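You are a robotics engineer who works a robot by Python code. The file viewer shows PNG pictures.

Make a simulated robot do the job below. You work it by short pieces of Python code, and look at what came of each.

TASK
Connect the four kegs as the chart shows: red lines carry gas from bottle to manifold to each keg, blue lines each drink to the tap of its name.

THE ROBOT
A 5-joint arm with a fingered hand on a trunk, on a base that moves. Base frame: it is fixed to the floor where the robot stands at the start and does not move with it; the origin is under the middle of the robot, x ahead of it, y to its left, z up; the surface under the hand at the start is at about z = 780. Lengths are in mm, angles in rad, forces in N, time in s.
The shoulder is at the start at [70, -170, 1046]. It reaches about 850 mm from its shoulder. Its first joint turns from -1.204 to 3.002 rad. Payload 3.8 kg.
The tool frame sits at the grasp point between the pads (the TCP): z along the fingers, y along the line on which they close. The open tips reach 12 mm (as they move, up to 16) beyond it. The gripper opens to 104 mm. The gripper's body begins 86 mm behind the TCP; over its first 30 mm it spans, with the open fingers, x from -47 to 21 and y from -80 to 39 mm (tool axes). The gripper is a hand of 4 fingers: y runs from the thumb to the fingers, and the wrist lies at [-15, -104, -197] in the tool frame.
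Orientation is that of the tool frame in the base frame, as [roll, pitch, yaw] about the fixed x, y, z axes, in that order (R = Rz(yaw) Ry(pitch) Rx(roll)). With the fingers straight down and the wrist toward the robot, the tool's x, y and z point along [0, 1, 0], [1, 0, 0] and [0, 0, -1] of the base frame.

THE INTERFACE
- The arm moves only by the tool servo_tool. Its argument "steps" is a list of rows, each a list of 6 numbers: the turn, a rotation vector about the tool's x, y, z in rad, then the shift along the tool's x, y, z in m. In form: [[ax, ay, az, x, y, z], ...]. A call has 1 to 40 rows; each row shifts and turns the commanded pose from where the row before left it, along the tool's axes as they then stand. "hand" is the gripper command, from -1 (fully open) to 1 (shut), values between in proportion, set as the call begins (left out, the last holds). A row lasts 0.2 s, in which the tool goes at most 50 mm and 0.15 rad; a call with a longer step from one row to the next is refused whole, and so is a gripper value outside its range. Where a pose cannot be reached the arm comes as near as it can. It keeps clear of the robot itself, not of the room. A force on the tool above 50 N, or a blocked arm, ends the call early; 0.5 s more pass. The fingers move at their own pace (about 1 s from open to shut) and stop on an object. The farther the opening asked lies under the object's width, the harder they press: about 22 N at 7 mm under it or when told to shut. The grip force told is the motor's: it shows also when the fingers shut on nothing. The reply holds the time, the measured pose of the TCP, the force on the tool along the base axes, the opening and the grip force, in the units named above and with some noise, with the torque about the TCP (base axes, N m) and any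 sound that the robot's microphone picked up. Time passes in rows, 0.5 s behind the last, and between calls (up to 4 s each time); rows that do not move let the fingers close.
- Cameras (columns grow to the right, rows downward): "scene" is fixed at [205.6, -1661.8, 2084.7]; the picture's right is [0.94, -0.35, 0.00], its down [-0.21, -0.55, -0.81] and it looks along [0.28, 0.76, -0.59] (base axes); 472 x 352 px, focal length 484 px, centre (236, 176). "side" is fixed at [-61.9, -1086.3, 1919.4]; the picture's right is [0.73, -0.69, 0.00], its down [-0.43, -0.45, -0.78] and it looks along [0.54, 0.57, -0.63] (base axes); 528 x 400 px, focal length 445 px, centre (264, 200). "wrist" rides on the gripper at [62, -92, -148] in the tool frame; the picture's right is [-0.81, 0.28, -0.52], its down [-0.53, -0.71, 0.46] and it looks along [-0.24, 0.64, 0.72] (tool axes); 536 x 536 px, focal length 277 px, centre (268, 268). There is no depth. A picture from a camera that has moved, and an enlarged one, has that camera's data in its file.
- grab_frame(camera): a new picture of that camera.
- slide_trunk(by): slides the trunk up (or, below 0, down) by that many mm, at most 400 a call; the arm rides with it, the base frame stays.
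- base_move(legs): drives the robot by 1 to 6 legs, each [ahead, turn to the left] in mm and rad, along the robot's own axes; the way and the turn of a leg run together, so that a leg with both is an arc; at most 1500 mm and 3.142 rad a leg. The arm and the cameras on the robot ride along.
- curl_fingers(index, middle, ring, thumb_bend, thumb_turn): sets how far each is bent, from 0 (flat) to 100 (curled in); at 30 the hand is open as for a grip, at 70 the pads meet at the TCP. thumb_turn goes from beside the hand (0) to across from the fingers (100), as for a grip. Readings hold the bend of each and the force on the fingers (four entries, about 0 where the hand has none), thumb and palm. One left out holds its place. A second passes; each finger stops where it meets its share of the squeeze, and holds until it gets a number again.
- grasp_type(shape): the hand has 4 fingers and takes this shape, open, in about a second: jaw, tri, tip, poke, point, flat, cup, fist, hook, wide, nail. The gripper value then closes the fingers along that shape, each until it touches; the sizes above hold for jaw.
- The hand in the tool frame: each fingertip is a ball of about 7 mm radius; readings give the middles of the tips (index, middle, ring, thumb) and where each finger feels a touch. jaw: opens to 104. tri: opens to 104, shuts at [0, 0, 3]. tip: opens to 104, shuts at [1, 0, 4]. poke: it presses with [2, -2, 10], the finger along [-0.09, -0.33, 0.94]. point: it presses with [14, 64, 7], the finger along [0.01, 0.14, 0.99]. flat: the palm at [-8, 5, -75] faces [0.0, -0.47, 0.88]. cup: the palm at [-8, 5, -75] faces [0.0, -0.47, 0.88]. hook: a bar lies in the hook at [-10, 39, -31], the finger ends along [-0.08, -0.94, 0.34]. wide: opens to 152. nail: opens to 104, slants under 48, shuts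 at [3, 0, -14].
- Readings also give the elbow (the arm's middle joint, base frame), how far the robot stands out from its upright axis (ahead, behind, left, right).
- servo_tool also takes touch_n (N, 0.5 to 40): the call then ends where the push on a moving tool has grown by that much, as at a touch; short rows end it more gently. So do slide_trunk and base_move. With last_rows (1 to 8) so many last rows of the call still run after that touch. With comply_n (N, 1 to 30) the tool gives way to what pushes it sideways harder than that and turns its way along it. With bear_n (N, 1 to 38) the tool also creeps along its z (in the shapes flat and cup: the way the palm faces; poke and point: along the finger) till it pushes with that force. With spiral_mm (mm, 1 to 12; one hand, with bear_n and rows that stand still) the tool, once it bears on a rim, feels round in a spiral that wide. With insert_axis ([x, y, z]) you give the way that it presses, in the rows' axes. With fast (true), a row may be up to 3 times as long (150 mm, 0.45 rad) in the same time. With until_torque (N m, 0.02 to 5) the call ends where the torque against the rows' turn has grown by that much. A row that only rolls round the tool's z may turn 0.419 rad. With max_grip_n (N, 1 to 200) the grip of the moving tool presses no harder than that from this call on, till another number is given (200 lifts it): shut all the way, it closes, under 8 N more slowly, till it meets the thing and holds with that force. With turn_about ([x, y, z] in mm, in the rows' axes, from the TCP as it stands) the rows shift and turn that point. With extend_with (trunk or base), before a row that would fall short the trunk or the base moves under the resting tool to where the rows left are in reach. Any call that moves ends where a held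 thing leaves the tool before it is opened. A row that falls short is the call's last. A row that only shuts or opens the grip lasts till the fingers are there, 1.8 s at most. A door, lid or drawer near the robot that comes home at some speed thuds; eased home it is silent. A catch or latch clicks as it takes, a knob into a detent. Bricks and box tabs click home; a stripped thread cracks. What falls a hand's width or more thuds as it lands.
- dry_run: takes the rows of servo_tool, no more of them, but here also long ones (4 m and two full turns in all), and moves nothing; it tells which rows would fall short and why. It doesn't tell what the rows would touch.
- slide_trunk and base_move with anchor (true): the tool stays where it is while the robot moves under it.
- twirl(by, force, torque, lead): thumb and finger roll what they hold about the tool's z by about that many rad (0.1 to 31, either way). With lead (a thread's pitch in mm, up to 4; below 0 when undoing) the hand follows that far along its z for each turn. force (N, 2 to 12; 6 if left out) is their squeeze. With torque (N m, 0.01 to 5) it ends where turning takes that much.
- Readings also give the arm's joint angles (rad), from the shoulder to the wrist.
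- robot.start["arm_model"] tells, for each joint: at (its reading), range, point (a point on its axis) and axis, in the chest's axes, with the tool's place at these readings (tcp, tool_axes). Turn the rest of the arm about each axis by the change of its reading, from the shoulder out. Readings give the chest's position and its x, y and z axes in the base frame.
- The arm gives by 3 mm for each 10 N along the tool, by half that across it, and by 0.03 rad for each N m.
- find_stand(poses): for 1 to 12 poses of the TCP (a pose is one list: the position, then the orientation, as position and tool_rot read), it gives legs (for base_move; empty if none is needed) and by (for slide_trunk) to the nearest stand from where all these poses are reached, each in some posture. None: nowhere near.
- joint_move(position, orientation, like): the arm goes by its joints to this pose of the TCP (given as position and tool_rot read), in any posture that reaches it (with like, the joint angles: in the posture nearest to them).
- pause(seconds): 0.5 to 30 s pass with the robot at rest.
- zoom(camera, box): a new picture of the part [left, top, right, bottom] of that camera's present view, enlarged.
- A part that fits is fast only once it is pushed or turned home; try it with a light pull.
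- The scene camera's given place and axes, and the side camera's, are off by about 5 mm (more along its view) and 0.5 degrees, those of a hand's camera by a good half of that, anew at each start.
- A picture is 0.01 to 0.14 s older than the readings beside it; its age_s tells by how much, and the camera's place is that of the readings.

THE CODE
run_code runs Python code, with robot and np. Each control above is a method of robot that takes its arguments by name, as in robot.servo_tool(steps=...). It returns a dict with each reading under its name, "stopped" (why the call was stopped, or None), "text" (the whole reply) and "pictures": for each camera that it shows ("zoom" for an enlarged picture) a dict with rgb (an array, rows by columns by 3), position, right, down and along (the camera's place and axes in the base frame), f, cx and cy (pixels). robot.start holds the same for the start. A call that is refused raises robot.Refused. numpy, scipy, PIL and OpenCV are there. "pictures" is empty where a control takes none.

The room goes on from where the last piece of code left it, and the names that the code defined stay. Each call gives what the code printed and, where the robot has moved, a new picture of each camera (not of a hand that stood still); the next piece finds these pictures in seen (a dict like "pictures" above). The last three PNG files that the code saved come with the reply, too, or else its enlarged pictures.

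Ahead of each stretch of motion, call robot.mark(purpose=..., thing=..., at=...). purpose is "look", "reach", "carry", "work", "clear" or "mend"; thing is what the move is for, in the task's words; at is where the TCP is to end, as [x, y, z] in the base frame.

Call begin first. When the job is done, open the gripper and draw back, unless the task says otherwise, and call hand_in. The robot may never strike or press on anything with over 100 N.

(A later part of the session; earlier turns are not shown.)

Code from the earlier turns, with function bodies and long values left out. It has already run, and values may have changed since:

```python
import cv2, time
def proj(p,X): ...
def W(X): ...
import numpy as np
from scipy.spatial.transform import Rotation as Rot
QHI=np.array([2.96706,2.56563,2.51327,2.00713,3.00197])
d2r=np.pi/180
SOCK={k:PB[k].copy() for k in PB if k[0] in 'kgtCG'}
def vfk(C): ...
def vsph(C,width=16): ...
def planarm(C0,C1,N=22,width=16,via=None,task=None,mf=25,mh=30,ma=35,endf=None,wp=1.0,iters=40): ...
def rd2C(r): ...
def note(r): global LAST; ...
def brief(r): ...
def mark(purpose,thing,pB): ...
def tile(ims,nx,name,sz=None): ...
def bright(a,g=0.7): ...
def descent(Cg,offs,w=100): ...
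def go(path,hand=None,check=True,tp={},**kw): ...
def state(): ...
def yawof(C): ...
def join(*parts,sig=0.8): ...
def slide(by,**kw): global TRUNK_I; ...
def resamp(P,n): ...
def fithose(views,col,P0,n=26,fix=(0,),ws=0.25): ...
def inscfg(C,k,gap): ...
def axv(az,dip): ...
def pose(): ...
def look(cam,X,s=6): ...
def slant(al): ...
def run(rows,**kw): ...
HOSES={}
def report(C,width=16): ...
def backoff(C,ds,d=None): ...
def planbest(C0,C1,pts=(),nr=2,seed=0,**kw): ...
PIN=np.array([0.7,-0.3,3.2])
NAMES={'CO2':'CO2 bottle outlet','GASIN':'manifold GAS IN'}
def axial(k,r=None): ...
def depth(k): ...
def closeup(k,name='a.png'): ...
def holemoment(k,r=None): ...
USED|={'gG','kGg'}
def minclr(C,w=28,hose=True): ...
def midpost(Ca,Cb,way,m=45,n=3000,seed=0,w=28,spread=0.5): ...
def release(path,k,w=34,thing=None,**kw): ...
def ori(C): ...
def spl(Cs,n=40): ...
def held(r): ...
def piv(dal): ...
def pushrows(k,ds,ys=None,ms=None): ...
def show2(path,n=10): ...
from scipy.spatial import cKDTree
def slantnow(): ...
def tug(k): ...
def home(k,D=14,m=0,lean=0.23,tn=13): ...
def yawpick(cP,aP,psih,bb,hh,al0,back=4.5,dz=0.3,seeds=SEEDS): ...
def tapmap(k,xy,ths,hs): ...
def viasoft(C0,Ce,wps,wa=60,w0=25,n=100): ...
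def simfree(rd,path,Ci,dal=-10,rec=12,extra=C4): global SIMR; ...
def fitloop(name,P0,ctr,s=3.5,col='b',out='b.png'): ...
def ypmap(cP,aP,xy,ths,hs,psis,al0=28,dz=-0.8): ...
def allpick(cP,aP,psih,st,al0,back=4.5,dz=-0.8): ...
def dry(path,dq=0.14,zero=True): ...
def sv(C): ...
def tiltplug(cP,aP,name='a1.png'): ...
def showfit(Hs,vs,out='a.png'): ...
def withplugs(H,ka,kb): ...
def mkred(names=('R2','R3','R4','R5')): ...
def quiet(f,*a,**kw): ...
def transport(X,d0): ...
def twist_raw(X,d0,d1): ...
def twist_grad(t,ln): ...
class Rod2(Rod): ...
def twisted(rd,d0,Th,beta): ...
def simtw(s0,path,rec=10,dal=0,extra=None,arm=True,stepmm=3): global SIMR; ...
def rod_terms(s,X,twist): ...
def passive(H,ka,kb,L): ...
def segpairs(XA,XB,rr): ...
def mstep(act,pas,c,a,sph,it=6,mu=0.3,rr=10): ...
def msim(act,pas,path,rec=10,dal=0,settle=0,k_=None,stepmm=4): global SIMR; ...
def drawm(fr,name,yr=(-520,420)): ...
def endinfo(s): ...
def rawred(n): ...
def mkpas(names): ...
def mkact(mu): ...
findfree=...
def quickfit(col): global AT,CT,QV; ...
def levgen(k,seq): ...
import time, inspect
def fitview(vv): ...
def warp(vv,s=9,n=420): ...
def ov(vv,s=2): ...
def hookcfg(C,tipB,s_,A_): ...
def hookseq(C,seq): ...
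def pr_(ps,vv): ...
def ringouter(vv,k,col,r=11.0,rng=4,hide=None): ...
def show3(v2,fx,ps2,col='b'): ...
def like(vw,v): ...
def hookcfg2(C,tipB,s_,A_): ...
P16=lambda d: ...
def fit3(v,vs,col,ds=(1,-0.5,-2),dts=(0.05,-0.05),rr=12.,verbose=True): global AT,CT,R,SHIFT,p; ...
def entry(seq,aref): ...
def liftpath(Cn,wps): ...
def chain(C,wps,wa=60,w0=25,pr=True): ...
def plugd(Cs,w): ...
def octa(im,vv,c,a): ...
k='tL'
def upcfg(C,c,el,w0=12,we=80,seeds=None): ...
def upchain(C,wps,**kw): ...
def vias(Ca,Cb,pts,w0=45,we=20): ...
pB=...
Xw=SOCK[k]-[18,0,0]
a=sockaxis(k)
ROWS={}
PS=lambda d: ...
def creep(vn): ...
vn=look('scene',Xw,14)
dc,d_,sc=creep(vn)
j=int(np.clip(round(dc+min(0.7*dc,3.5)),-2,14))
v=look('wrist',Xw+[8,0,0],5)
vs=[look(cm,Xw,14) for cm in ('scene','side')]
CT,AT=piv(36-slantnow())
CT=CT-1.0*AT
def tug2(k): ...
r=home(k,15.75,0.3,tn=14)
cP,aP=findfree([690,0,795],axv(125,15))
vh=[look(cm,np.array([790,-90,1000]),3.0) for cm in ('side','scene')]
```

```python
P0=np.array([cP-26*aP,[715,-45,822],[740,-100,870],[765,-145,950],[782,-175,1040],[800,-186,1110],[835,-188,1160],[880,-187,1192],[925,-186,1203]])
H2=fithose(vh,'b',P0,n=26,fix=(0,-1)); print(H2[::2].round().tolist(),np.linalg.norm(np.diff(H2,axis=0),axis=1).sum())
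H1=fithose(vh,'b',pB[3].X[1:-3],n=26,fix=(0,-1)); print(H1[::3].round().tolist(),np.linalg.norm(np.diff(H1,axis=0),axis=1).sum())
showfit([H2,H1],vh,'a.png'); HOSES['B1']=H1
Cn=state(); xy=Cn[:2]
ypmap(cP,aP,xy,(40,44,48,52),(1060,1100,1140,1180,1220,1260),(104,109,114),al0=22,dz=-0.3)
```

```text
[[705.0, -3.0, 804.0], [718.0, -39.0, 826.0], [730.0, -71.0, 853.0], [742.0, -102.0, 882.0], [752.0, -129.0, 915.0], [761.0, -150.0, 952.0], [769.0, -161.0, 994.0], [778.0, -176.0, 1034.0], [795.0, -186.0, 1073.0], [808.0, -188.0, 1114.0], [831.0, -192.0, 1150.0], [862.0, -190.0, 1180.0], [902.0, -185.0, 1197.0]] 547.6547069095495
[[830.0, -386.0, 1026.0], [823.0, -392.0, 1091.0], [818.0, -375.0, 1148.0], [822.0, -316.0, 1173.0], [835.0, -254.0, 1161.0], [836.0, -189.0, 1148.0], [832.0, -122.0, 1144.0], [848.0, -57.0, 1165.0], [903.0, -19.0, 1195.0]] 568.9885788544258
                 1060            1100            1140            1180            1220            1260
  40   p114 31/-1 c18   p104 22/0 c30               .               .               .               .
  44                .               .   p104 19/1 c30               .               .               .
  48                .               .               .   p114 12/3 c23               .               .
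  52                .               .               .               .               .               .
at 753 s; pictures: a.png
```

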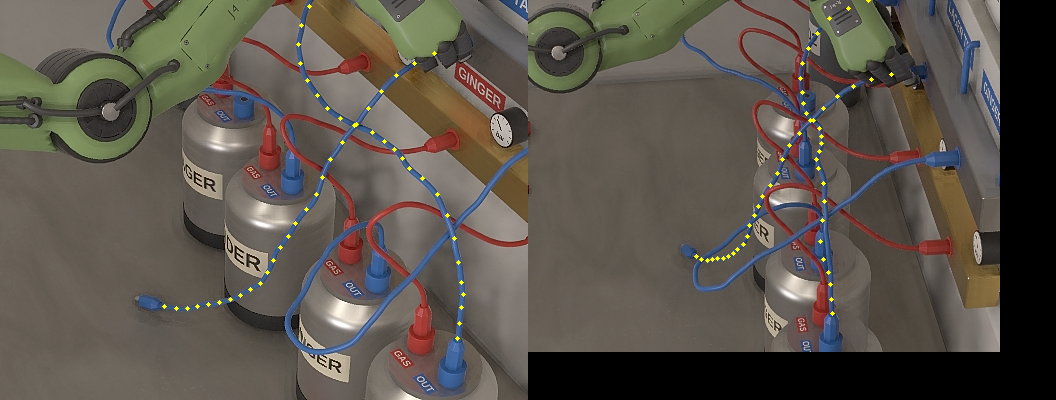

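```python
k='kLo'; AT=slant(41); CT=PIN+4*AT
def hosed(Cs,w=12):
    o=vsph(np.atleast_2d(Cs),w); P=np.concatenate([o[2],o[5][:,4:]],1); r_=np.r_[o[3],o[6][4:]]; out=''
    for n_,h_ in HOSES.items():
        d=cKDTree(resamp(h_,80)).query(P.reshape(-1,3))[0].reshape(len(P),-1)-r_-3
        if d.min()<25: out+=' %s %.0f(s%d)'%(n_,d.min(),d.min(0).argmin())
    S_=SOCK['kLg']+np.c_[np.zeros((8,2)),np.linspace(4,40,8)]; d=np.linalg.norm(o[2][:,:,None]-S_[None,None],axis=-1)-o[3][None,:,None]-np.r_[[8.2]*6,6,4]
    return out+' plug %.0f'%d.min()
for th in (40,44,46,48,50,52):
    for hh in (1040,1090,1140,1190,1240):
        o=[]
        for sd_ in ([-0.4,1.0,1.2,0.3,0.0],[-0.3,1.0,1.4,-0.4,0.],[-0.4,2.1,1.3,0.4,0.9],[-0.5,1.7,1.4,0.2,0.5],[-0.4,1.4,1.3,0.0,0.2]):
            C,e=inscfg(np.r_[xy,th*d2r,hh,sd_],k,-14); C2,e2=inscfg(C,k,22)
            if e+e2<0.1 and C[6]>0.3 and -22<yawof(C)<25 and not any(abs(C-x).max()<0.03 for x in o):
                o.append(C); print(th,hh,'yaw %.0f>%.0f sv %.2f'%(yawof(C2),yawof(C),min(sv(C),sv(C2))),C[4:].round(2),hosed(np.array([C,C2])))
o=vsph(Cn,12); print(o[3].round(),o[6].round(),len(o[3]))
```

```text
40 1040 yaw -7>-8 sv 0.34 [-0.65  2.66  1.4   0.07  1.61]  R5 -1(s3) R2 -1(s41) B4 -18(s55) plug 6
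40 1090 yaw -9>-11 sv 0.35 [-0.73  2.67  1.45 -0.08  1.64]  R5 -2(s3) R2 5(s41) B4 -19(s55) plug 5
40 1140 yaw -12>-14 sv 0.37 [-0.83  2.68  1.48 -0.21  1.69]  R5 -4(s3) R2 11(s41) B4 -18(s55) plug 3
40 1190 yaw -15>-17 sv 0.38 [-0.94  2.71  1.47 -0.32  1.76]  R5 -6(s3) R2 17(s41) B4 -16(s55) plug 1
40 1240 yaw -17>-19 sv 0.39 [-1.07  2.73  1.43 -0.4   1.83]  R5 -7(s3) R2 23(s55) B4 -14(s55) plug -0
44 1040 yaw 0>-2 sv 0.35 [-0.57  2.5   1.42  0.13  1.42]  R5 4(s3) R2 -16(s41) B4 -19(s55) plug 11
44 1090 yaw -3>-6 sv 0.36 [-0.65  2.5   1.48 -0.04  1.46]  R5 2(s3) R2 -9(s41) B4 -20(s55) plug 8
44 1140 yaw -7>-11 sv 0.37 [-0.76  2.52  1.52 -0.19  1.54]  R5 -1(s3) R2 1(s41) B4 -20(s55) plug 5
44 1190 yaw -12>-15 sv 0.38 [-0.89  2.56  1.52 -0.33  1.63]  R5 -4(s3) R2 11(s41) B4 -19(s55) plug 2
44 1240 yaw -16>-18 sv 0.39 [-1.02  2.61  1.48 -0.43  1.73]  R5 -7(s3) R2 20(s41) B4 -16(s55) plug 0
46 1040 yaw 5>2 sv 0.36 [-0.53  2.41  1.41  0.2   1.3 ]  R5 8(s3) R2 -26(s41) B4 -19(s55) plug 12
46 1090 yaw 1>-2 sv 0.36 [-0.61  2.41  1.49  0.01  1.35]  R5 5(s3) R2 -18(s41) B4 -20(s55) plug 10
46 1140 yaw -4>-8 sv 0.36 [-0.72  2.44  1.53 -0.17  1.44]  R5 2(s3) R2 -6(s41) B4 -21(s55) plug 7
46 1190 yaw -10>-14 sv 0.38 [-0.85  2.48  1.54 -0.32  1.56]  R5 -3(s3) R2 6(s41) B4 -20(s55) plug 3
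46 1240 yaw -15>-18 sv 0.39 [-1.    2.54  1.51 -0.43  1.68]  R5 -6(s3) R2 18(s41) B4 -17(s55) plug 0
48 1040 yaw 10>8 sv 0.37 [-0.48  2.31  1.38  0.3   1.18]  R5 12(s3) R2 -39(s41) B4 -18(s55) plug 14
48 1090 yaw 7>3 sv 0.37 [-0.56  2.3   1.47  0.09  1.21]  R5 10(s3) R2 -29(s41) B4 -20(s55) plug 12
48 1140 yaw 1>-5 sv 0.37 [-0.67  2.33  1.54 -0.13  1.32]  R5 5(s3) R2 -17(s41) B4 -21(s55) plug 9
48 1190 yaw -7>-12 sv 0.37 [-0.81  2.4   1.55 -0.31  1.47]  R5 -1(s3) R2 0(s41) B4 -21(s55) plug 4
48 1240 yaw -13>-17 sv 0.38 [-0.97  2.46  1.53 -0.44  1.62]  R5 -5(s3) R2 15(s41) B4 -18(s55) plug 1
50 1040 yaw 16>15 sv 0.40 [-0.45  2.22  1.32  0.44  1.05]  R5 17(s3) R2 -41(s41) B4 -16(s55) plug 17
50 1090 yaw 14>10 sv 0.38 [-0.5   2.19  1.42  0.24  1.06]  R5 15(s3) R2 -42(s41) B4 -19(s55) plug 15
50 1140 yaw 8>0 sv 0.36 [-0.6   2.22  1.52 -0.04  1.17]  R5 10(s3) R2 -30(s41) B4 -21(s55) plug 11
50 1190 yaw -3>-9 sv 0.36 [-0.76  2.3   1.57 -0.29  1.36]  R5 2(s3) R2 -9(s41) B4 -22(s55) plug 6
50 1240 yaw -12>-16 sv 0.37 [-0.93  2.38  1.55 -0.44  1.55]  R5 -4(s3) R2 11(s41) B4 -19(s55) plug 1
52 1040 yaw 23>22 sv 0.42 [-0.42  2.15  1.23  0.6   0.94]  R5 22(s17) R2 -39(s41) B1 16(s55) B4 -12(s41) plug 21
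52 1090 yaw 21>18 sv 0.41 [-0.46  2.1   1.34  0.43  0.91]  R5 21(s17) R2 -41(s41) B1 20(s55) B4 -14(s55) plug 19
52 1140 yaw 17>9 sv 0.38 [-0.53  2.08  1.46  0.15  0.97]  R5 18(s3) R2 -41(s41) B4 -19(s55) plug 15
52 1190 yaw 5>-6 sv 0.35 [-0.69  2.18  1.57 -0.23  1.22]  R5 8(s3) R2 -26(s41) B4 -22(s55) plug 8
52 1240 yaw -9>-15 sv 0.35 [-0.89  2.3   1.56 -0.43  1.47]  R5 -2(s3) R2 4(s41) B4 -21(s55) plug 2
[11. 11. 10. 10.  8.  8.  7. 11. 10. 10.  9.  9.  8.  8. 11. 10. 10.  9.  9.  8.  8. 19. 17. 14. 12. 10. 10.  8.  7. 17. 17. 16. 16. 17. 17. 16. 16. 17. 17. 16. 16. 42. 41. 34. 19. 14.] [55. 52. 50. 47. 45. 42. 40. 39. 38. 38. 40. 40. 37. 37.] 46
at 753 s; pictures: none, as the robot has not moved
```

```python
for th,hh in ((48,1190),(50,1190),(48,1150)):
    Ci,e=inscfg(np.r_[xy,th*d2r,hh,-0.8,2.4,1.55,-0.3,1.47],k,-14); Ce,e=inscfg(Ci,k,20); o=vsph(Ci,12)
    print(th,hh,Ci[4:].round(2),Ce[4:].round(2),'hand',o[2][0,41:].round().tolist(),'arm',o[5][0,7:].round().tolist(),report(Ci,12))
print(HOSES['B4'][::2].round().tolist())
p,R=pose(); o=vsph(state(),12); print([(R.T@(x-p)).round().tolist() for x in o[2][0,41:]])
vv=look('side',p+R@np.array([30,-90,-150]),7); v3=look('scene',p+R@np.array([30,-90,-150]),7); ims=[]
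for x in (vv,v3):
    im=bright(x['rgb'])
    for c,r_ in zip(o[2][0,41:],o[3][41:]):
        u=proj(x,c); cv2.circle(im,(int(u[0]),int(u[1])),int(r_*x['f']/((c-x['position'])@x['along'])),(255,255,0),1)
    ims.append(im)
tile(ims,2,'a.png')
```

```text
48 1190 [-0.81  2.4   1.55 -0.31  1.47] [-0.71  2.35  1.55 -0.19  1.37] hand [[745.0, 49.0, 1129.0], [763.0, 61.0, 1115.0], [781.0, 73.0, 1102.0], [692.0, 37.0, 1065.0], [698.0, 36.0, 1100.0]] arm [[649.0, -29.0, 1227.0], [681.0, 0.0, 1190.0], [713.0, 29.0, 1152.0], [549.0, -95.0, 1350.0], [558.0, -133.0, 1330.0], [708.0, 47.0, 1162.0], [718.0, 10.0, 1142.0]] fing 29@0 hand 78@0 arm 153@0 body 336@0 self 226@0 cam 90@0 hose -21@0 jlim 0.17
50 1190 [-0.76  2.3   1.57 -0.29  1.36] [-0.65  2.24  1.55 -0.13  1.23] hand [[747.0, 44.0, 1129.0], [765.0, 57.0, 1115.0], [782.0, 69.0, 1102.0], [695.0, 30.0, 1065.0], [701.0, 29.0, 1100.0]] arm [[653.0, -39.0, 1224.0], [685.0, -9.0, 1188.0], [716.0, 22.0, 1152.0], [554.0, -113.0, 1345.0], [562.0, -149.0, 1321.0], [712.0, 40.0, 1164.0], [720.0, 4.0, 1140.0]] fing 29@0 hand 78@0 arm 150@0 body 337@0 self 234@0 cam 90@0 hose -22@0 jlim 0.27
48 1150 [-0.7   2.35  1.54 -0.17  1.35] [-0.61  2.31  1.51 -0.02  1.26] hand [[751.0, 38.0, 1129.0], [767.0, 51.0, 1115.0], [784.0, 64.0, 1102.0], [699.0, 20.0, 1065.0], [705.0, 20.0, 1100.0]] arm [[650.0, -49.0, 1217.0], [686.0, -17.0, 1184.0], [721.0, 14.0, 1152.0], [540.0, -124.0, 1325.0], [550.0, -160.0, 1301.0], [716.0, 31.0, 1164.0], [725.0, -4.0, 1140.0]] fing 29@0 hand 78@0 arm 147@0 body 305@0 self 228@0 cam 90@0 hose -21@0 jlim 0.22
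[[848.0, -53.0, 1027.0], [835.0, -52.0, 1072.0], [805.0, -47.0, 1105.0], [766.0, -33.0, 1118.0], [733.0, -4.0, 1122.0], [711.0, 34.0, 1121.0], [700.0, 77.0, 1118.0], [709.0, 119.0, 1131.0], [741.0, 144.0, 1151.0], [778.0, 161.0, 1170.0], [819.0, 166.0, 1187.0], [863.0, 163.0, 1198.0], [907.0, 157.0, 1201.0]]
[[-15.0, -77.0, -162.0], [-15.0, -62.0, -142.0], [-15.0, -47.0, -122.0], [65.0, -100.0, -158.0], [35.0, -100.0, -176.0]]
at 753 s; pictures: a.png
```

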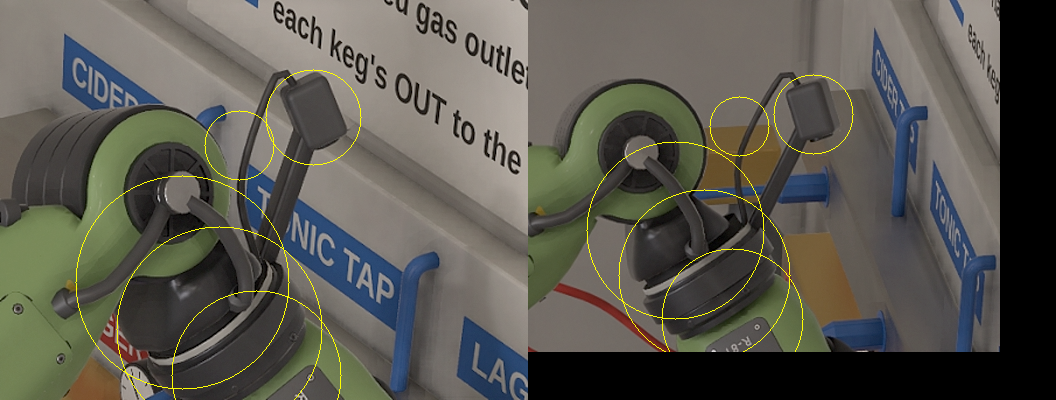

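```python
for th in (47,48.5,50):
    for hh in (1140,1160,1180):
        s='%.1f %d'%(th,hh)
        for ps_ in (104,109,114):
            b_=yawpick(cP,aP,ps_,np.r_[xy,th*d2r],hh,22,dz=-0.3)
            s+=' | p%d al %.0f ro %.1f q2 %.2f'%(ps_,b_[2],b_[3],b_[1][5]) if b_ else ' | -'
        Ci,e=inscfg(np.r_[xy,th*d2r,hh,-0.8,2.4,1.55,-0.3,1.47],k,-14); print(s,' || yaw %.0f q2 %.2f'%(yawof(Ci),Ci[5]),hosed(Ci))
```

```text
47.0 1140 | p104 al 23 ro -5.6 q2 1.74 | p109 al 35 ro 0.7 q2 1.66 | p114 al 30 ro -0.2 q2 1.72  || yaw -7 q2 2.39  R5 11(s32) R2 -5(s41) B4 -21(s55) plug 8
47.0 1160 | p104 al 19 ro 0.8 q2 1.97 | p109 al 18 ro 1.2 q2 1.97 | p114 al 17 ro 1.6 q2 1.98  || yaw -9 q2 2.41  R5 9(s32) R2 1(s41) B4 -21(s55) plug 6
47.0 1180 | p104 al 37 ro -14.1 q2 1.14 | p109 al 33 ro -17.2 q2 1.14 | p114 al 10 ro 3.1 q2 2.13  || yaw -12 q2 2.43  R5 7(s36) R2 7(s41) B4 -21(s55) plug 4
48.5 1140 | p104 al 16 ro -10.7 q2 1.73 | p109 al 12 ro -11.7 q2 1.75 | p114 al 41 ro 3.4 q2 1.60  || yaw -4 q2 2.31  R5 13(s32) R2 -12(s41) B4 -21(s55) plug 10
48.5 1160 | p104 al 24 ro -1.4 q2 1.76 | p109 al 25 ro -1.2 q2 1.73 | p114 al 24 ro -0.4 q2 1.76  || yaw -7 q2 2.33  R5 10(s32) R2 -4(s41) B4 -21(s55) plug 7
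48.5 1180 | p104 al 16 ro 1.7 q2 2.01 | p109 al 34 ro -12.1 q2 1.25 | p114 al 13 ro 2.7 q2 2.01  || yaw -10 q2 2.36  R5 8(s36) R2 3(s41) B4 -21(s55) plug 5
50.0 1140 | p104 al 11 ro -13.7 q2 1.71 | p109 al -21 ro -6.7 q2 0.71 | p114 al 50 ro 6.5 q2 1.51  || yaw 0 q2 2.22  R5 15(s17) R2 -22(s41) B4 -21(s55) plug 11
50.0 1160 | p104 al 16 ro -8.0 q2 1.71 | p109 al 13 ro -9.0 q2 1.72 | p114 al 38 ro 3.3 q2 1.59  || yaw -4 q2 2.25  R5 13(s32) R2 -11(s41) B4 -21(s55) plug 10
50.0 1180 | p104 al 19 ro 1.1 q2 1.86 | p109 al 19 ro 1.3 q2 1.84 | p114 al 17 ro 1.6 q2 1.85  || yaw -8 q2 2.28  R5 10(s32) R2 -2(s41) B4 -22(s55) plug 7
at 753 s; pictures: none, as the robot has not moved
```

```python
for hh in (1080,1090,1100):
    b_=yawpick(cP,aP,109,Cn[:3],hh,22,back=4,dz=-0.3); Chov=descent(b_[1],[np.array([0,0,32.])])[0]; print(hh,np.round(b_[2:],1),b_[1][4:].round(2),'sv %.2f'%sv(b_[1]),report(b_[1],26),'| hover',ori(Chov),'%.2f'%sv(Chov))
hh=1092; Cg=yawpick(cP,aP,109,Cn[:3],hh,22,back=4,dz=-0.3)[1]; Chov=descent(Cg,[np.array([-3,4,32.])])[0]
HOSES['B2']=H2; print(hosed(Cg,26),'|',hosed(Chov,26))
Cb=backoff(Cn,[10,25,45]); way=[np.r_[Cn[:3],h_] for h_ in np.linspace(Cn[3],hh,8)]
qm=midpost(Cb[-1],Chov,way,m=40)
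Cm0=np.r_[Cn[:4],qm]; Cm1=np.r_[Cn[:3],hh,qm]; print(vfk(Cm0)[0].round(),vfk(Cm1)[0].round(),ori(Cm1))
pa=planbest(Cb[-1],Cm0,width=28,nr=1); pb=planarm(Cm1,Chov,width=26,mh=20,mf=20,mo=12)[0]
pathA=join(np.vstack([Cn,Cb[:-1]]),pa); print(report(pathA[8:],28),min(sv(C) for C in pathA)); print(report(pb,26),min(sv(C) for C in pb))
CT=PIN.copy(); show2(pathA,8); show2(pb,5); print(dry(pathA))
```

```text
1080 [24.8 -0.6] [-0.75  2.1   1.92 -0.24  2.65] sv 0.37 fing 8@0 hand 25@0 arm 125@0 body 252@0 self 249@0 cam 90@0 hose 117@0 jlim 0.35 | hover psi 115 al 33 ro -3 0.42
1090 [21.9  0. ] [-0.79  2.16  1.92 -0.27  2.67] sv 0.37 fing 9@0 hand 25@0 arm 125@0 body 259@0 self 245@0 cam 90@0 hose 127@0 jlim 0.33 | hover psi 112 al 28 ro -6 0.37
1100 [19.4  0.5] [-0.83  2.21  1.91 -0.29  2.7 ] sv 0.37 fing 8@0 hand 26@0 arm 125@0 body 266@0 self 242@0 cam 90@0 hose 136@0 jlim 0.30 | hover psi 111 al 24 ro -5 0.35
 B2 -4(s19) plug 215 |  B2 22(s19) plug 206
mid cost 3.99 [-0.5   1.57  2.32 -0.97  2.33]
[[ 672.  -10. 1136.]] [[672. -10. 847.]] psi 86 al 33 ro -16
costs [16714, 16714]
fing 41@0 hand 105@0 arm 194@0 body 393@0 self 230@7 cam 90@47 hose 24@9 jlim 0.20 0.08255412537992934
fing 32@21 hand 31@21 arm 130@0 body 261@0 self 255@21 cam 90@21 hose 18@10 jlim 0.20 0.12839619506970454
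[ 946. -185. 1205.] [ 1.    0.08 -0.06] [ 0.93  0.8   1.03 -1.6   1.94] y [ 0.05 -0.96 -0.28] clr 10
[ 918. -190. 1235.] [ 1.    0.09 -0.03] [ 0.83  0.85  1.28 -1.73  1.94] y [ 0.08 -0.98 -0.19] clr 39
[ 896. -171. 1233.] [0.97 0.24 0.07] [ 0.6   0.9   1.55 -1.67  1.96] y [ 0.24 -0.97 -0.02] clr 40
[ 867. -144. 1221.] [0.89 0.44 0.12] [ 0.35  0.97  1.79 -1.55  2.  ] y [ 0.42 -0.89  0.15] clr 51
[ 829. -113. 1205.] [0.76 0.64 0.11] [ 0.1   1.08  1.98 -1.41  2.06] y [ 0.6  -0.75  0.28] clr 58
[ 784.  -78. 1185.] [0.58 0.82 0.05] [-0.13  1.22  2.12 -1.26  2.14] y [ 0.75 -0.55  0.36] clr 59
[ 732.  -41. 1161.] [ 0.36  0.93 -0.04] [-0.33  1.39  2.23 -1.12  2.23] y [ 0.88 -0.32  0.36] clr 53
[ 673.   -7. 1134.] [ 0.11  0.98 -0.13] [-0.5   1.57  2.32 -0.97  2.33] y [ 0.96 -0.07  0.28] clr 50
[673.  -7. 844.] [ 0.11  0.98 -0.13] [-0.5   1.57  2.32 -0.97  2.33] y [ 0.96 -0.07  0.28] clr 46
[680.   2. 839.] [ 0.01  0.99 -0.16] [-0.54  1.67  2.24 -0.8   2.37] y [0.96 0.04 0.26] clr 36
[686.   9. 835.] [-0.1   0.98 -0.19] [-0.58  1.77  2.16 -0.64  2.42] y [0.96 0.14 0.23] clr 33
[691.  15. 831.] [-0.21  0.95 -0.22] [-0.61  1.87  2.08 -0.47  2.46] y [0.95 0.25 0.18] clr 35
[695.  21. 829.] [-0.32  0.91 -0.25] [-0.66  2.    1.97 -0.26  2.52] y [0.93 0.36 0.1 ] clr 31
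would fall short: row 17 (row 17: the arm can't take that pose from this posture; short by 12.0 mm and 0.052 r | q [-0.5   1.57  2.32 -0.97  2.33]
at 753 s; pictures: scene, wrist, side
```

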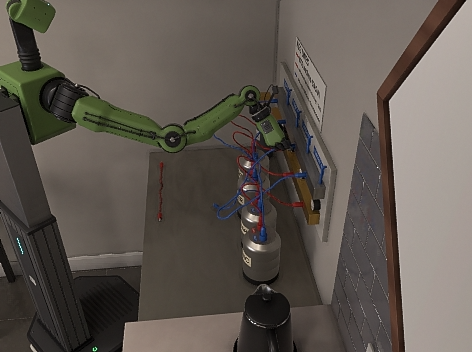

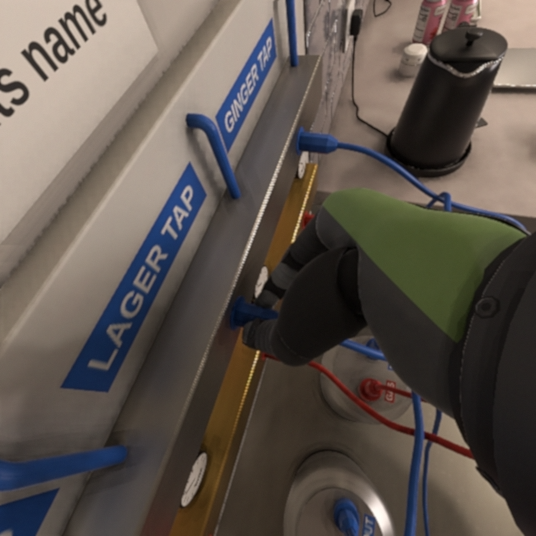

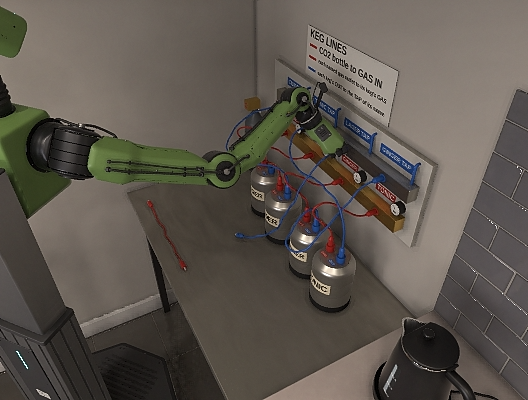

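```python
rng=np.random.default_rng(1); Q=np.array([-0.55,1.85,2.1,-0.25,2.45])+rng.normal(0,0.16,(3000,5)); Q=Q[(Q<QHI-0.2).all(1)&(Q[:,3]>-0.45)]
tc=vfk(np.c_[np.tile(Chov[:4],(len(Q),1)),Q])[0]; cost=np.linalg.norm(Q-Cb[-1][4:],axis=1)+1.3*np.linalg.norm(Q-Chov[4:],axis=1)+np.linalg.norm(tc-vfk(Chov)[0],axis=1)/200; idx=np.argsort(cost)
for s_ in way[::-1]: idx=idx[minclr(np.c_[np.tile(s_,(len(idx),1)),Q[idx]],28)>40]
qm=Q[idx[0]]; print(qm.round(2),tc[idx[0]].round())
Cm0=np.r_[Cn[:4],qm]; Cm1=np.r_[Cn[:3],hh,qm]
for via in ([0.25,0.98,1.85,-1.15,2.1],[0.1,1.0,1.9,-0.95,2.15]):
    pathA=spl(np.vstack([Cn,Cb,np.r_[Cn[:4],via],Cm0]),90); print(report(pathA[8:],28),min(sv(C) for C in pathA),dry(pathA)); show2(pathA,7)
pb=planarm(Cm1,Chov,width=26,mh=20,mf=20,mo=12)[0]; print(report(pb,26),min(sv(C) for C in pb))
```

```text
[-0.58  1.87  2.14 -0.25  2.44] [624.  50. 844.]
fing 50@0 hand 107@0 arm 197@0 body 393@0 self 231@25 cam 90@81 hose 37@75 jlim 0.16 0.21303787468983773 ok 22
[ 946. -185. 1205.] [ 1.    0.08 -0.06] [ 0.93  0.8   1.03 -1.6   1.94] y [ 0.05 -0.96 -0.28] clr 10
[ 899. -197. 1268.] [ 1.    0.06 -0.02] [ 0.84  0.89  1.38 -1.84  1.93] y [ 0.06 -0.98 -0.17] clr 70
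[ 898. -136. 1265.] [0.9  0.38 0.24] [ 0.53  0.92  1.68 -1.52  2.01] y [ 0.38 -0.92  0.04] clr 67
[ 850.  -43. 1235.] [0.54 0.75 0.37] [ 0.16  1.02  1.9  -1.03  2.13] y [ 0.73 -0.64  0.23] clr 65
[ 771.   11. 1208.] [0.17 0.94 0.29] [-0.14  1.23  2.03 -0.67  2.24] y [ 0.91 -0.26  0.31] clr 56
[ 697.   39. 1175.] [-0.15  0.98  0.1 ] [-0.38  1.53  2.1  -0.43  2.35] y [0.96 0.12 0.27] clr 59
[ 623.   52. 1132.] [-0.44  0.89 -0.11] [-0.58  1.87  2.14 -0.25  2.44] y [0.89 0.45 0.09] clr 56
fing 50@0 hand 107@0 arm 196@0 body 393@0 self 229@28 cam 90@81 hose 21@45 jlim 0.15 0.23626421635425335 would fall short: row 21 (row 21: the arm can't take that pose from this posture; short by 12.0 mm and 0.07 ra | q [-0.52  1.74  2.12 -0.29  2.41]
[ 946. -185. 1205.] [ 1.    0.08 -0.06] [ 0.93  0.8   1.03 -1.6   1.94] y [ 0.05 -0.96 -0.28] clr 10
[ 898. -197. 1266.] [ 1.    0.06 -0.03] [ 0.84  0.88  1.37 -1.85  1.93] y [ 0.05 -0.98 -0.18] clr 70
[ 897. -139. 1257.] [0.91 0.35 0.21] [ 0.54  0.91  1.66 -1.55  2.01] y [ 0.36 -0.93  0.02] clr 63
[ 850.  -41. 1216.] [0.56 0.74 0.36] [ 0.15  0.98  1.88 -1.02  2.13] y [ 0.74 -0.65  0.19] clr 48
[ 763.   14. 1185.] [0.17 0.93 0.32] [-0.16  1.18  2.01 -0.62  2.25] y [ 0.93 -0.25  0.26] clr 38
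[ 689.   38. 1162.] [-0.16  0.98  0.13] [-0.39  1.5   2.09 -0.39  2.35] y [0.96 0.13 0.23] clr 50
[ 623.   52. 1132.] [-0.44  0.89 -0.11] [-0.58  1.87  2.14 -0.25  2.44] y [0.89 0.45 0.09] clr 56
fing 32@21 hand 31@21 arm 137@21 body 261@0 self 255@21 cam 90@21 hose 22@21 jlim 0.38 0.35267261384730314
at 753 s; pictures: scene, wrist, side
```

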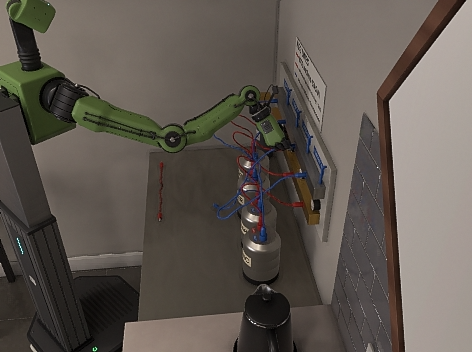

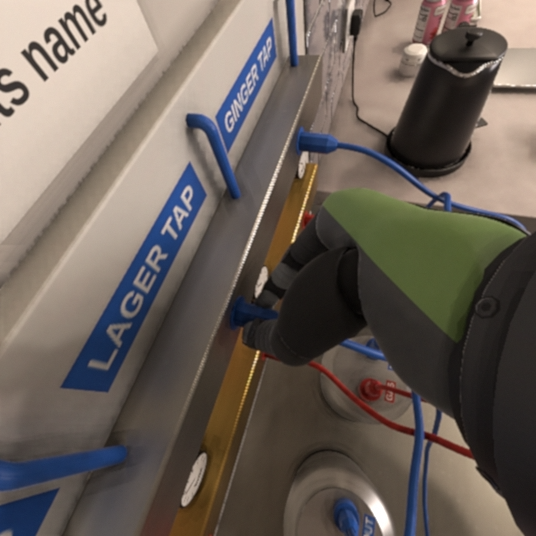

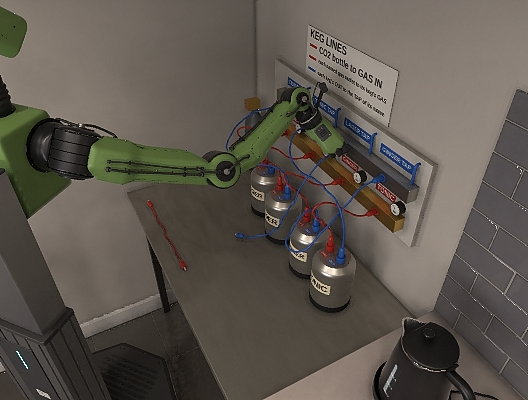

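```python
pathA=spl(np.vstack([Cn,Cb,np.r_[Cn[:4],0.25,0.98,1.85,-1.15,2.1],Cm0]),90)
r=release(pathA,'tL',w=28,dq=0.13)
if held(r) and np.abs(rd2C(r)-Cm0)[4:].max()<0.08:
    mark('reach','the free plug of the Lager drink line',vfk(Chov)[0][0])
    r=slide(hh-state()[3])
    if not r['stopped']:
        Cn=state(); Cg=yawpick(cP,aP,109,Cn[:3],Cn[3],22,back=4,dz=-0.3)[1]; Chov=descent(Cg,[np.array([-3,6,32.])])[0]
        vz=[look(cm,cP,10) for cm in ('side','scene')]; vw0=look('wrist',cP,5)
        pb=planarm(Cn,Chov,width=26,mh=20,mf=20,mo=12)[0]; print(report(pb,26)); r=go(pb)
        vw=look('wrist',cP,5); tile([bright(x['rgb']) for x in [vw0,vw]+vz],2,'a.png')
```

```text
NOT RUN would fall short: row 21 (row 21: the arm can't take that pose from this posture; short by 27.0 mm and 0.122 rad; no clear posture reaches the last pose from here; it does with the tool turned by [-0.052, 0.209, 0.157] rad about the base axes; with extend_with the robot looks for a place from which the rows are in reach)
fingertips at the last pose, as now bent (base frame): [[627.0, -104.0, 1133.0], [619.0, -151.0, 1177.0], [621.0, -168.0, 1174.0], [604.0, -110.0, 1132.0]]
at 753 s; pictures: scene, wrist, side
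```

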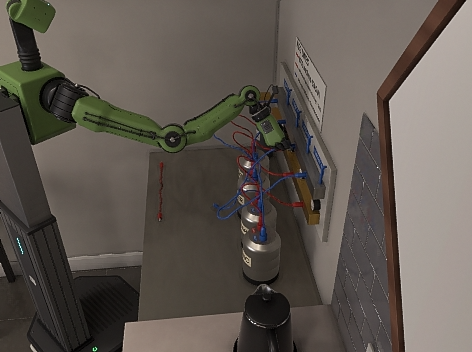

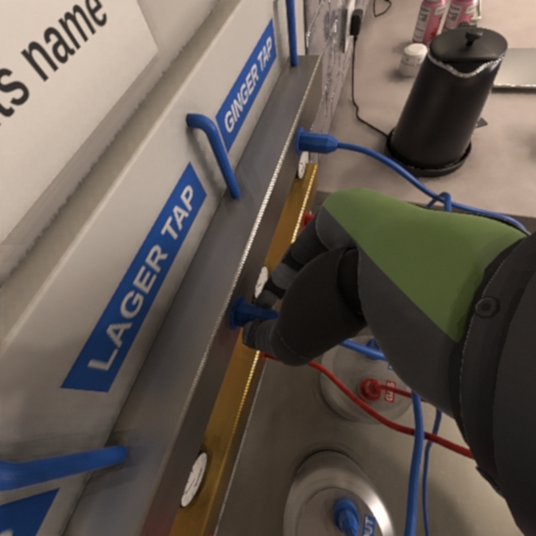

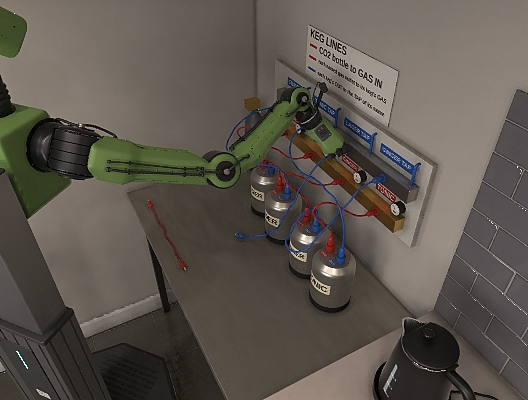

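```python
def testq(q):
    C=np.r_[state()[:4],q]; p_,R_=[x[0] for x in vfk(C)[:2]]
    d=robot.find_stand(poses=[[*W(p_).tolist(),*Rot.from_matrix(np.array([W(R_[:,i]) for i in range(3)]).T).as_euler('xyz').tolist()]])
    return d['text'][:150].replace('\n',' ')
for q in (qm,Chov[4:],Cg[4:],[-0.5,1.74,2.12,-0.29,2.41],[-0.5,1.6,2.0,-0.3,2.4],[-0.5,1.8,1.9,0.0,2.4],[-0.81,2.4,1.55,-0.31,1.47],[-0.71,2.35,1.55,-0.19,1.37]):
    print(np.round(q,2),testq(q))
```

```text
[-0.58  1.87  2.14 -0.25  2.44] legs: [[75.0, 0.0]] by: 100.0
[-0.66  2.    1.97 -0.26  2.52] legs: [] by: 0.0
[-0.8   2.17  1.91 -0.27  2.68] legs: [] by: 0.0
[-0.5   1.74  2.12 -0.29  2.41] legs: [[0.0, -0.785], [-106.1, 0.0], [0.0, 0.785]] by: -100.0
[-0.5  1.6  2.  -0.3  2.4] legs: [[0.0, 1.107], [167.7, 0.0], [0.0, -1.368]] by: -100.0
[-0.5  1.8  1.9  0.   2.4] legs: [] by: 0.0
[-0.81  2.4   1.55 -0.31  1.47] legs: [] by: 0.0
[-0.71  2.35  1.55 -0.19  1.37] legs: [] by: 0.0
at 753 s; pictures: scene, wrist, side
```

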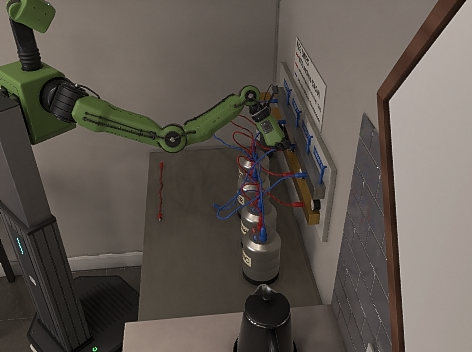

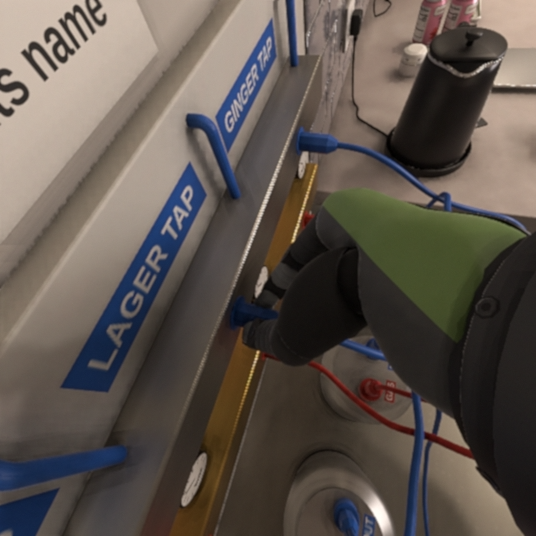

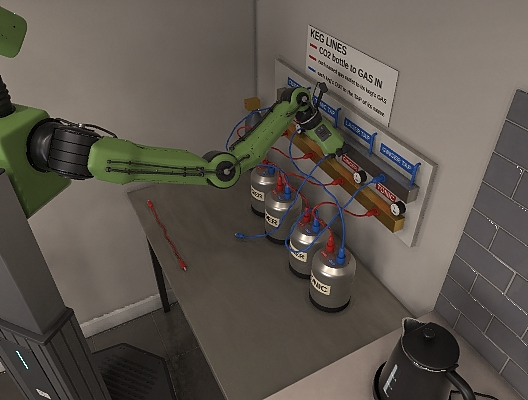

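```python
rng=np.random.default_rng(1); Q=np.array([-0.55,1.85,1.9,0.15,2.45])+rng.normal(0,0.15,(4000,5)); Q=Q[(Q<QHI-0.2).all(1)&(Q[:,3]>0.05)&(Q[:,2]<1.95)]
tc=vfk(np.c_[np.tile(Chov[:4],(len(Q),1)),Q])[0]; cost=np.linalg.norm(Q-Cb[-1][4:],axis=1)+1.3*np.linalg.norm(Q-Chov[4:],axis=1)+np.linalg.norm(tc-vfk(Chov)[0],axis=1)/200; idx=np.argsort(cost)
for s_ in way[::-1]: idx=idx[minclr(np.c_[np.tile(s_,(len(idx),1)),Q[idx]],28)>40]
qm=Q[idx[0]]; print(qm.round(2),tc[idx[0]].round(),testq(qm))
Cm0=np.r_[Cn[:4],qm]; Cm1=np.r_[Cn[:3],hh,qm]
pathA=spl(np.vstack([Cn,Cb,np.r_[Cn[:4],0.3,1.0,1.75,-1.05,2.1],np.r_[Cn[:4],-0.15,1.35,1.85,-0.3,2.28],Cm0]),90); print(report(pathA[8:],28),min(sv(C) for C in pathA),dry(pathA),dry(pathA,dq=0.12)); show2(pathA,8)
pb=planarm(Cm1,Chov,width=26,mh=20,mf=20,mo=12)[0]; print(report(pb,26),min(sv(C) for C in pb)); print([testq(C[4:])[:9] for C in pb[::4]])
```

```text
[-0.56  1.78  1.95  0.16  2.23] [628.  32. 844.] legs: [] by: 0.0
fing 54@0 hand 111@0 arm 201@0 body 393@0 self 233@21 cam 90@60 hose 31@78 jlim 0.16 0.24763268516158213 would fall short: row 21, 24 (row 21: the arm can't take that pose from this posture; short by 20.0 mm and 0.0 | q [-0.37  1.58  1.89 -0.03  2.28] ok 25
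[ 946. -185. 1205.] [ 1.    0.08 -0.06] [ 0.93  0.8   1.03 -1.6   1.94] y [ 0.05 -0.96 -0.28] clr 10
[ 900. -200. 1268.] [ 1.    0.06 -0.03] [ 0.85  0.89  1.36 -1.84  1.93] y [ 0.05 -0.98 -0.18] clr 68
[ 910. -155. 1277.] [0.92 0.33 0.23] [ 0.59  0.93  1.61 -1.53  2.  ] y [ 0.33 -0.94  0.02] clr 65
[ 892.  -71. 1261.] [0.59 0.69 0.41] [ 0.27  1.01  1.76 -0.99  2.11] y [ 0.67 -0.7   0.22] clr 68
[ 845.  -22. 1248.] [0.26 0.88 0.4 ] [ 0.04  1.16  1.82 -0.59  2.22] y [ 0.85 -0.4   0.34] clr 76
[ 786.    9. 1225.] [-0.06  0.96  0.27] [-0.17  1.37  1.85 -0.27  2.28] y [ 0.92 -0.05  0.38] clr 66
[ 714.   30. 1183.] [-0.36  0.93  0.08] [-0.37  1.58  1.89 -0.04  2.28] y [0.89 0.32 0.31] clr 49
[ 627.   34. 1132.] [-0.65  0.76 -0.06] [-0.56  1.78  1.95  0.16  2.23] y [0.75 0.65 0.13] clr 50
fing 32@21 hand 31@21 arm 126@0 body 261@0 self 255@21 cam 90@21 hose 22@21 jlim 0.48 0.35267261384730314
['legs: [] ', 'legs: [] ', 'legs: [[7', 'legs: [[0', 'legs: [[0', 'legs: [] ']
at 753 s; pictures: scene, wrist, side
```

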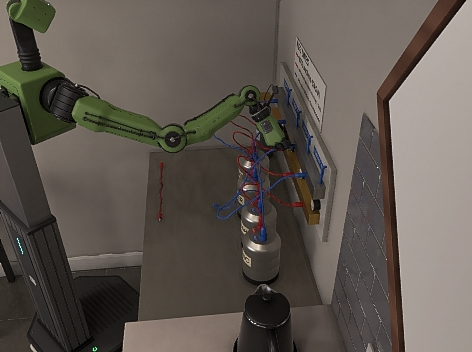

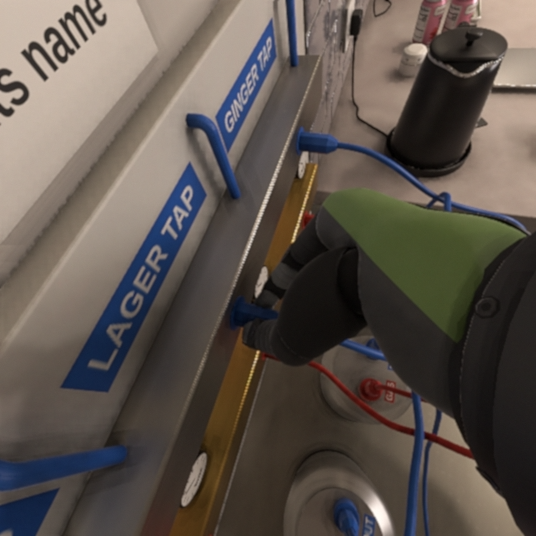

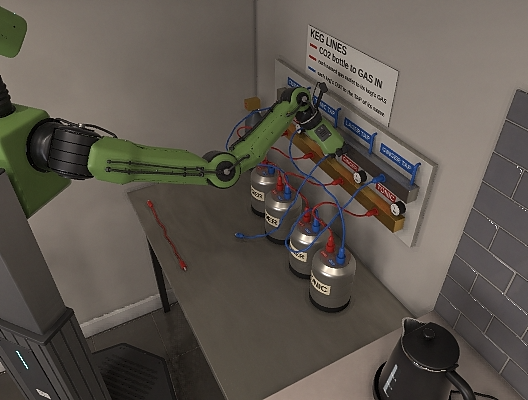

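```python
def J6(q):
    C=np.r_[state()[:4],q]; Cs=np.tile(C,(7,1)); st=np.r_[1.0,[0.002]*5]
    for j in range(6): Cs[j+1,3+j]+=st[j]
    P,Rs=vfk(Cs)[:2]; J=np.array([np.r_[(P[j+1]-P[0])/300,Rot.from_matrix(Rs[j+1]@Rs[0].T).as_rotvec()]/(st[j] if j else 1/300) for j in range(6)]).T
    return np.linalg.det(J),np.linalg.svd(J)[1][-1],Rs[0]
rng=np.random.default_rng(2); t_=time.time(); DAT=[]
for i in range(70):
    q=np.array([-0.55,1.8,1.95,-0.1,2.4])+rng.uniform(-1,1,5)*[0.2,0.35,0.2,0.4,0.3]; ok_=testq(q).startswith('legs: [] by: 0.0'); d,s_,R_=J6(q); DAT.append((q,ok_,d,s_,R_[2,2]))
    if time.time()-t_>100: break
for q,ok_,d,s_,z in sorted(DAT,key=lambda x:x[2]): print(q.round(2),'OK ' if ok_ else 'BAD','%.3f %.3f z %.2f'%(d,s_,z))
```

```text
[-0.66  1.57  1.8   0.15  2.51] BAD -0.763 0.359 z -0.62
[-0.72  1.58  1.93  0.03  2.64] BAD -0.737 0.365 z -0.57
[-0.74  1.68  2.06  0.17  2.31] BAD -0.700 0.365 z -0.65
[-0.72  1.78  1.99  0.    2.52] BAD -0.669 0.354 z -0.73
[-0.65  1.75  1.87  0.02  2.67] BAD -0.661 0.341 z -0.68
[-0.73  1.98  1.9   0.02  2.23] BAD -0.659 0.357 z -0.92
[-0.73  1.66  2.12  0.13  2.11] BAD -0.653 0.346 z -0.72
[-0.71  1.45  2.11  0.04  2.22] BAD -0.638 0.332 z -0.60
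[-0.72  1.63  2.   -0.19  2.37] BAD -0.616 0.307 z -0.79
[-0.69  1.81  2.02 -0.11  2.65] BAD -0.605 0.334 z -0.72
[-0.7   1.88  1.81 -0.26  2.32] OK  -0.601 0.316 z -0.93
[-0.68  1.66  2.08 -0.13  2.27] BAD -0.580 0.306 z -0.78
[-0.66  2.08  1.87  0.26  2.17] OK  -0.569 0.298 z -0.92
[-0.59  1.81  1.99  0.19  2.36] OK  -0.569 0.298 z -0.73
[-0.53  1.56  1.92  0.04  2.35] OK  -0.563 0.288 z -0.65
[-0.6   1.72  2.04 -0.02  2.65] BAD -0.556 0.305 z -0.61
[-0.59  2.    1.77 -0.06  2.51] OK  -0.546 0.314 z -0.87
[-0.65  1.87  1.92 -0.31  2.14] BAD -0.539 0.295 z -0.94
[-0.61  1.81  2.11  0.12  2.29] OK  -0.533 0.293 z -0.74
[-0.67  2.07  2.02  0.18  2.49] OK  -0.532 0.301 z -0.80
[-0.56  1.58  2.07 -0.01  2.27] BAD -0.528 0.282 z -0.67
[-0.68  1.7   1.79 -0.38  2.13] BAD -0.524 0.245 z -0.94
[-0.57  1.95  1.97  0.01  2.39] OK  -0.510 0.294 z -0.85
[-0.72  1.67  2.04 -0.42  2.38] BAD -0.509 0.253 z -0.86
[-0.75  2.07  2.13 -0.36  2.19] OK  -0.502 0.310 z -0.98
[-0.53  1.95  1.83 -0.06  2.27] OK  -0.501 0.290 z -0.90
[-0.5   1.79  1.85 -0.08  2.35] OK  -0.501 0.277 z -0.81
[-0.58  1.76  2.03 -0.22  2.4 ] BAD -0.496 0.277 z -0.80
[-0.6   1.82  1.75 -0.38  2.23] OK  -0.486 0.258 z -0.91
[-0.57  1.66  2.   -0.27  2.65] BAD -0.485 0.262 z -0.67
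[-0.68  1.58  1.99 -0.41  2.11] BAD -0.482 0.231 z -0.90
[-0.61  1.82  1.84 -0.42  2.12] OK  -0.480 0.253 z -0.93
[-0.65  1.78  2.08 -0.41  2.68] BAD -0.474 0.262 z -0.76
[-0.55  2.13  1.84  0.05  2.43] OK  -0.464 0.271 z -0.91
[-0.62  1.58  2.05 -0.36  2.28] BAD -0.464 0.238 z -0.81
[-0.58  1.87  2.15  0.27  2.69] OK  -0.460 0.252 z -0.51
[-0.65  1.66  2.08 -0.43  2.46] BAD -0.453 0.238 z -0.80
[-0.56  2.05  2.06  0.03  2.61] OK  -0.449 0.271 z -0.79
[-0.55  2.11  2.05 -0.04  2.47] OK  -0.429 0.272 z -0.88
[-0.62  1.51  2.04 -0.41  2.62] BAD -0.424 0.217 z -0.66
[-0.47  1.77  2.11  0.17  2.33] OK  -0.418 0.228 z -0.68
[-0.49  1.61  2.07 -0.21  2.63] OK  -0.417 0.234 z -0.57
[-0.42  1.52  1.93 -0.11  2.47] OK  -0.414 0.222 z -0.58
[-0.63  1.46  2.08 -0.41  2.13] BAD -0.414 0.208 z -0.82
[-0.49  2.1   1.89  0.02  2.23] OK  -0.413 0.249 z -0.93
[-0.46  2.07  1.79 -0.34  2.14] OK  -0.410 0.294 z -0.86
[-0.58  1.64  2.04 -0.45  2.27] BAD -0.407 0.214 z -0.84
[-0.46  1.58  1.77 -0.28  2.49] OK  -0.401 0.211 z -0.70
[-0.5   2.13  2.02 -0.19  2.21] OK  -0.401 0.276 z -0.94
[-0.37  1.49  1.83 -0.05  2.56] OK  -0.397 0.209 z -0.50
[-0.39  1.62  1.81 -0.19  2.44] OK  -0.384 0.211 z -0.68
[-0.42  1.69  1.9  -0.31  2.13] OK  -0.376 0.212 z -0.82
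[-0.45  1.48  2.03 -0.27  2.39] OK  -0.365 0.199 z -0.63
[-0.39  1.62  1.94 -0.22  2.21] OK  -0.365 0.203 z -0.75
[-0.38  1.79  2.01 -0.06  2.29] OK  -0.361 0.208 z -0.77
[-0.36  1.69  2.02  0.09  2.26] OK  -0.361 0.196 z -0.69
[-0.37  1.88  1.81 -0.29  2.2 ] OK  -0.359 0.229 z -0.82
[-0.43  2.03  1.97  0.13  2.34] OK  -0.354 0.201 z -0.86
[-0.39  1.88  2.08 -0.1   2.52] OK  -0.343 0.207 z -0.73
[-0.4   2.01  1.77  0.28  2.47] OK  -0.342 0.173 z -0.81
[-0.42  2.12  1.76  0.13  2.54] OK  -0.339 0.187 z -0.86
[-0.37  1.62  2.01 -0.21  2.52] OK  -0.338 0.194 z -0.60
[-0.41  1.49  1.96 -0.29  2.36] OK  -0.335 0.182 z -0.65
[-0.37  1.99  1.8   0.15  2.65] OK  -0.326 0.175 z -0.74
[-0.39  1.64  2.04 -0.31  2.15] OK  -0.324 0.186 z -0.77
[-0.36  1.86  2.06 -0.17  2.22] OK  -0.323 0.198 z -0.82
[-0.38  1.78  2.03 -0.41  2.16] OK  -0.318 0.194 z -0.82
[-0.36  1.76  1.88 -0.46  2.33] OK  -0.301 0.186 z -0.75
[-0.36  1.87  2.14 -0.46  2.63] OK  -0.292 0.192 z -0.69
[-0.37  1.95  2.05  0.28  2.26] OK  -0.278 0.150 z -0.80
at 753 s; pictures: scene, wrist, side
```

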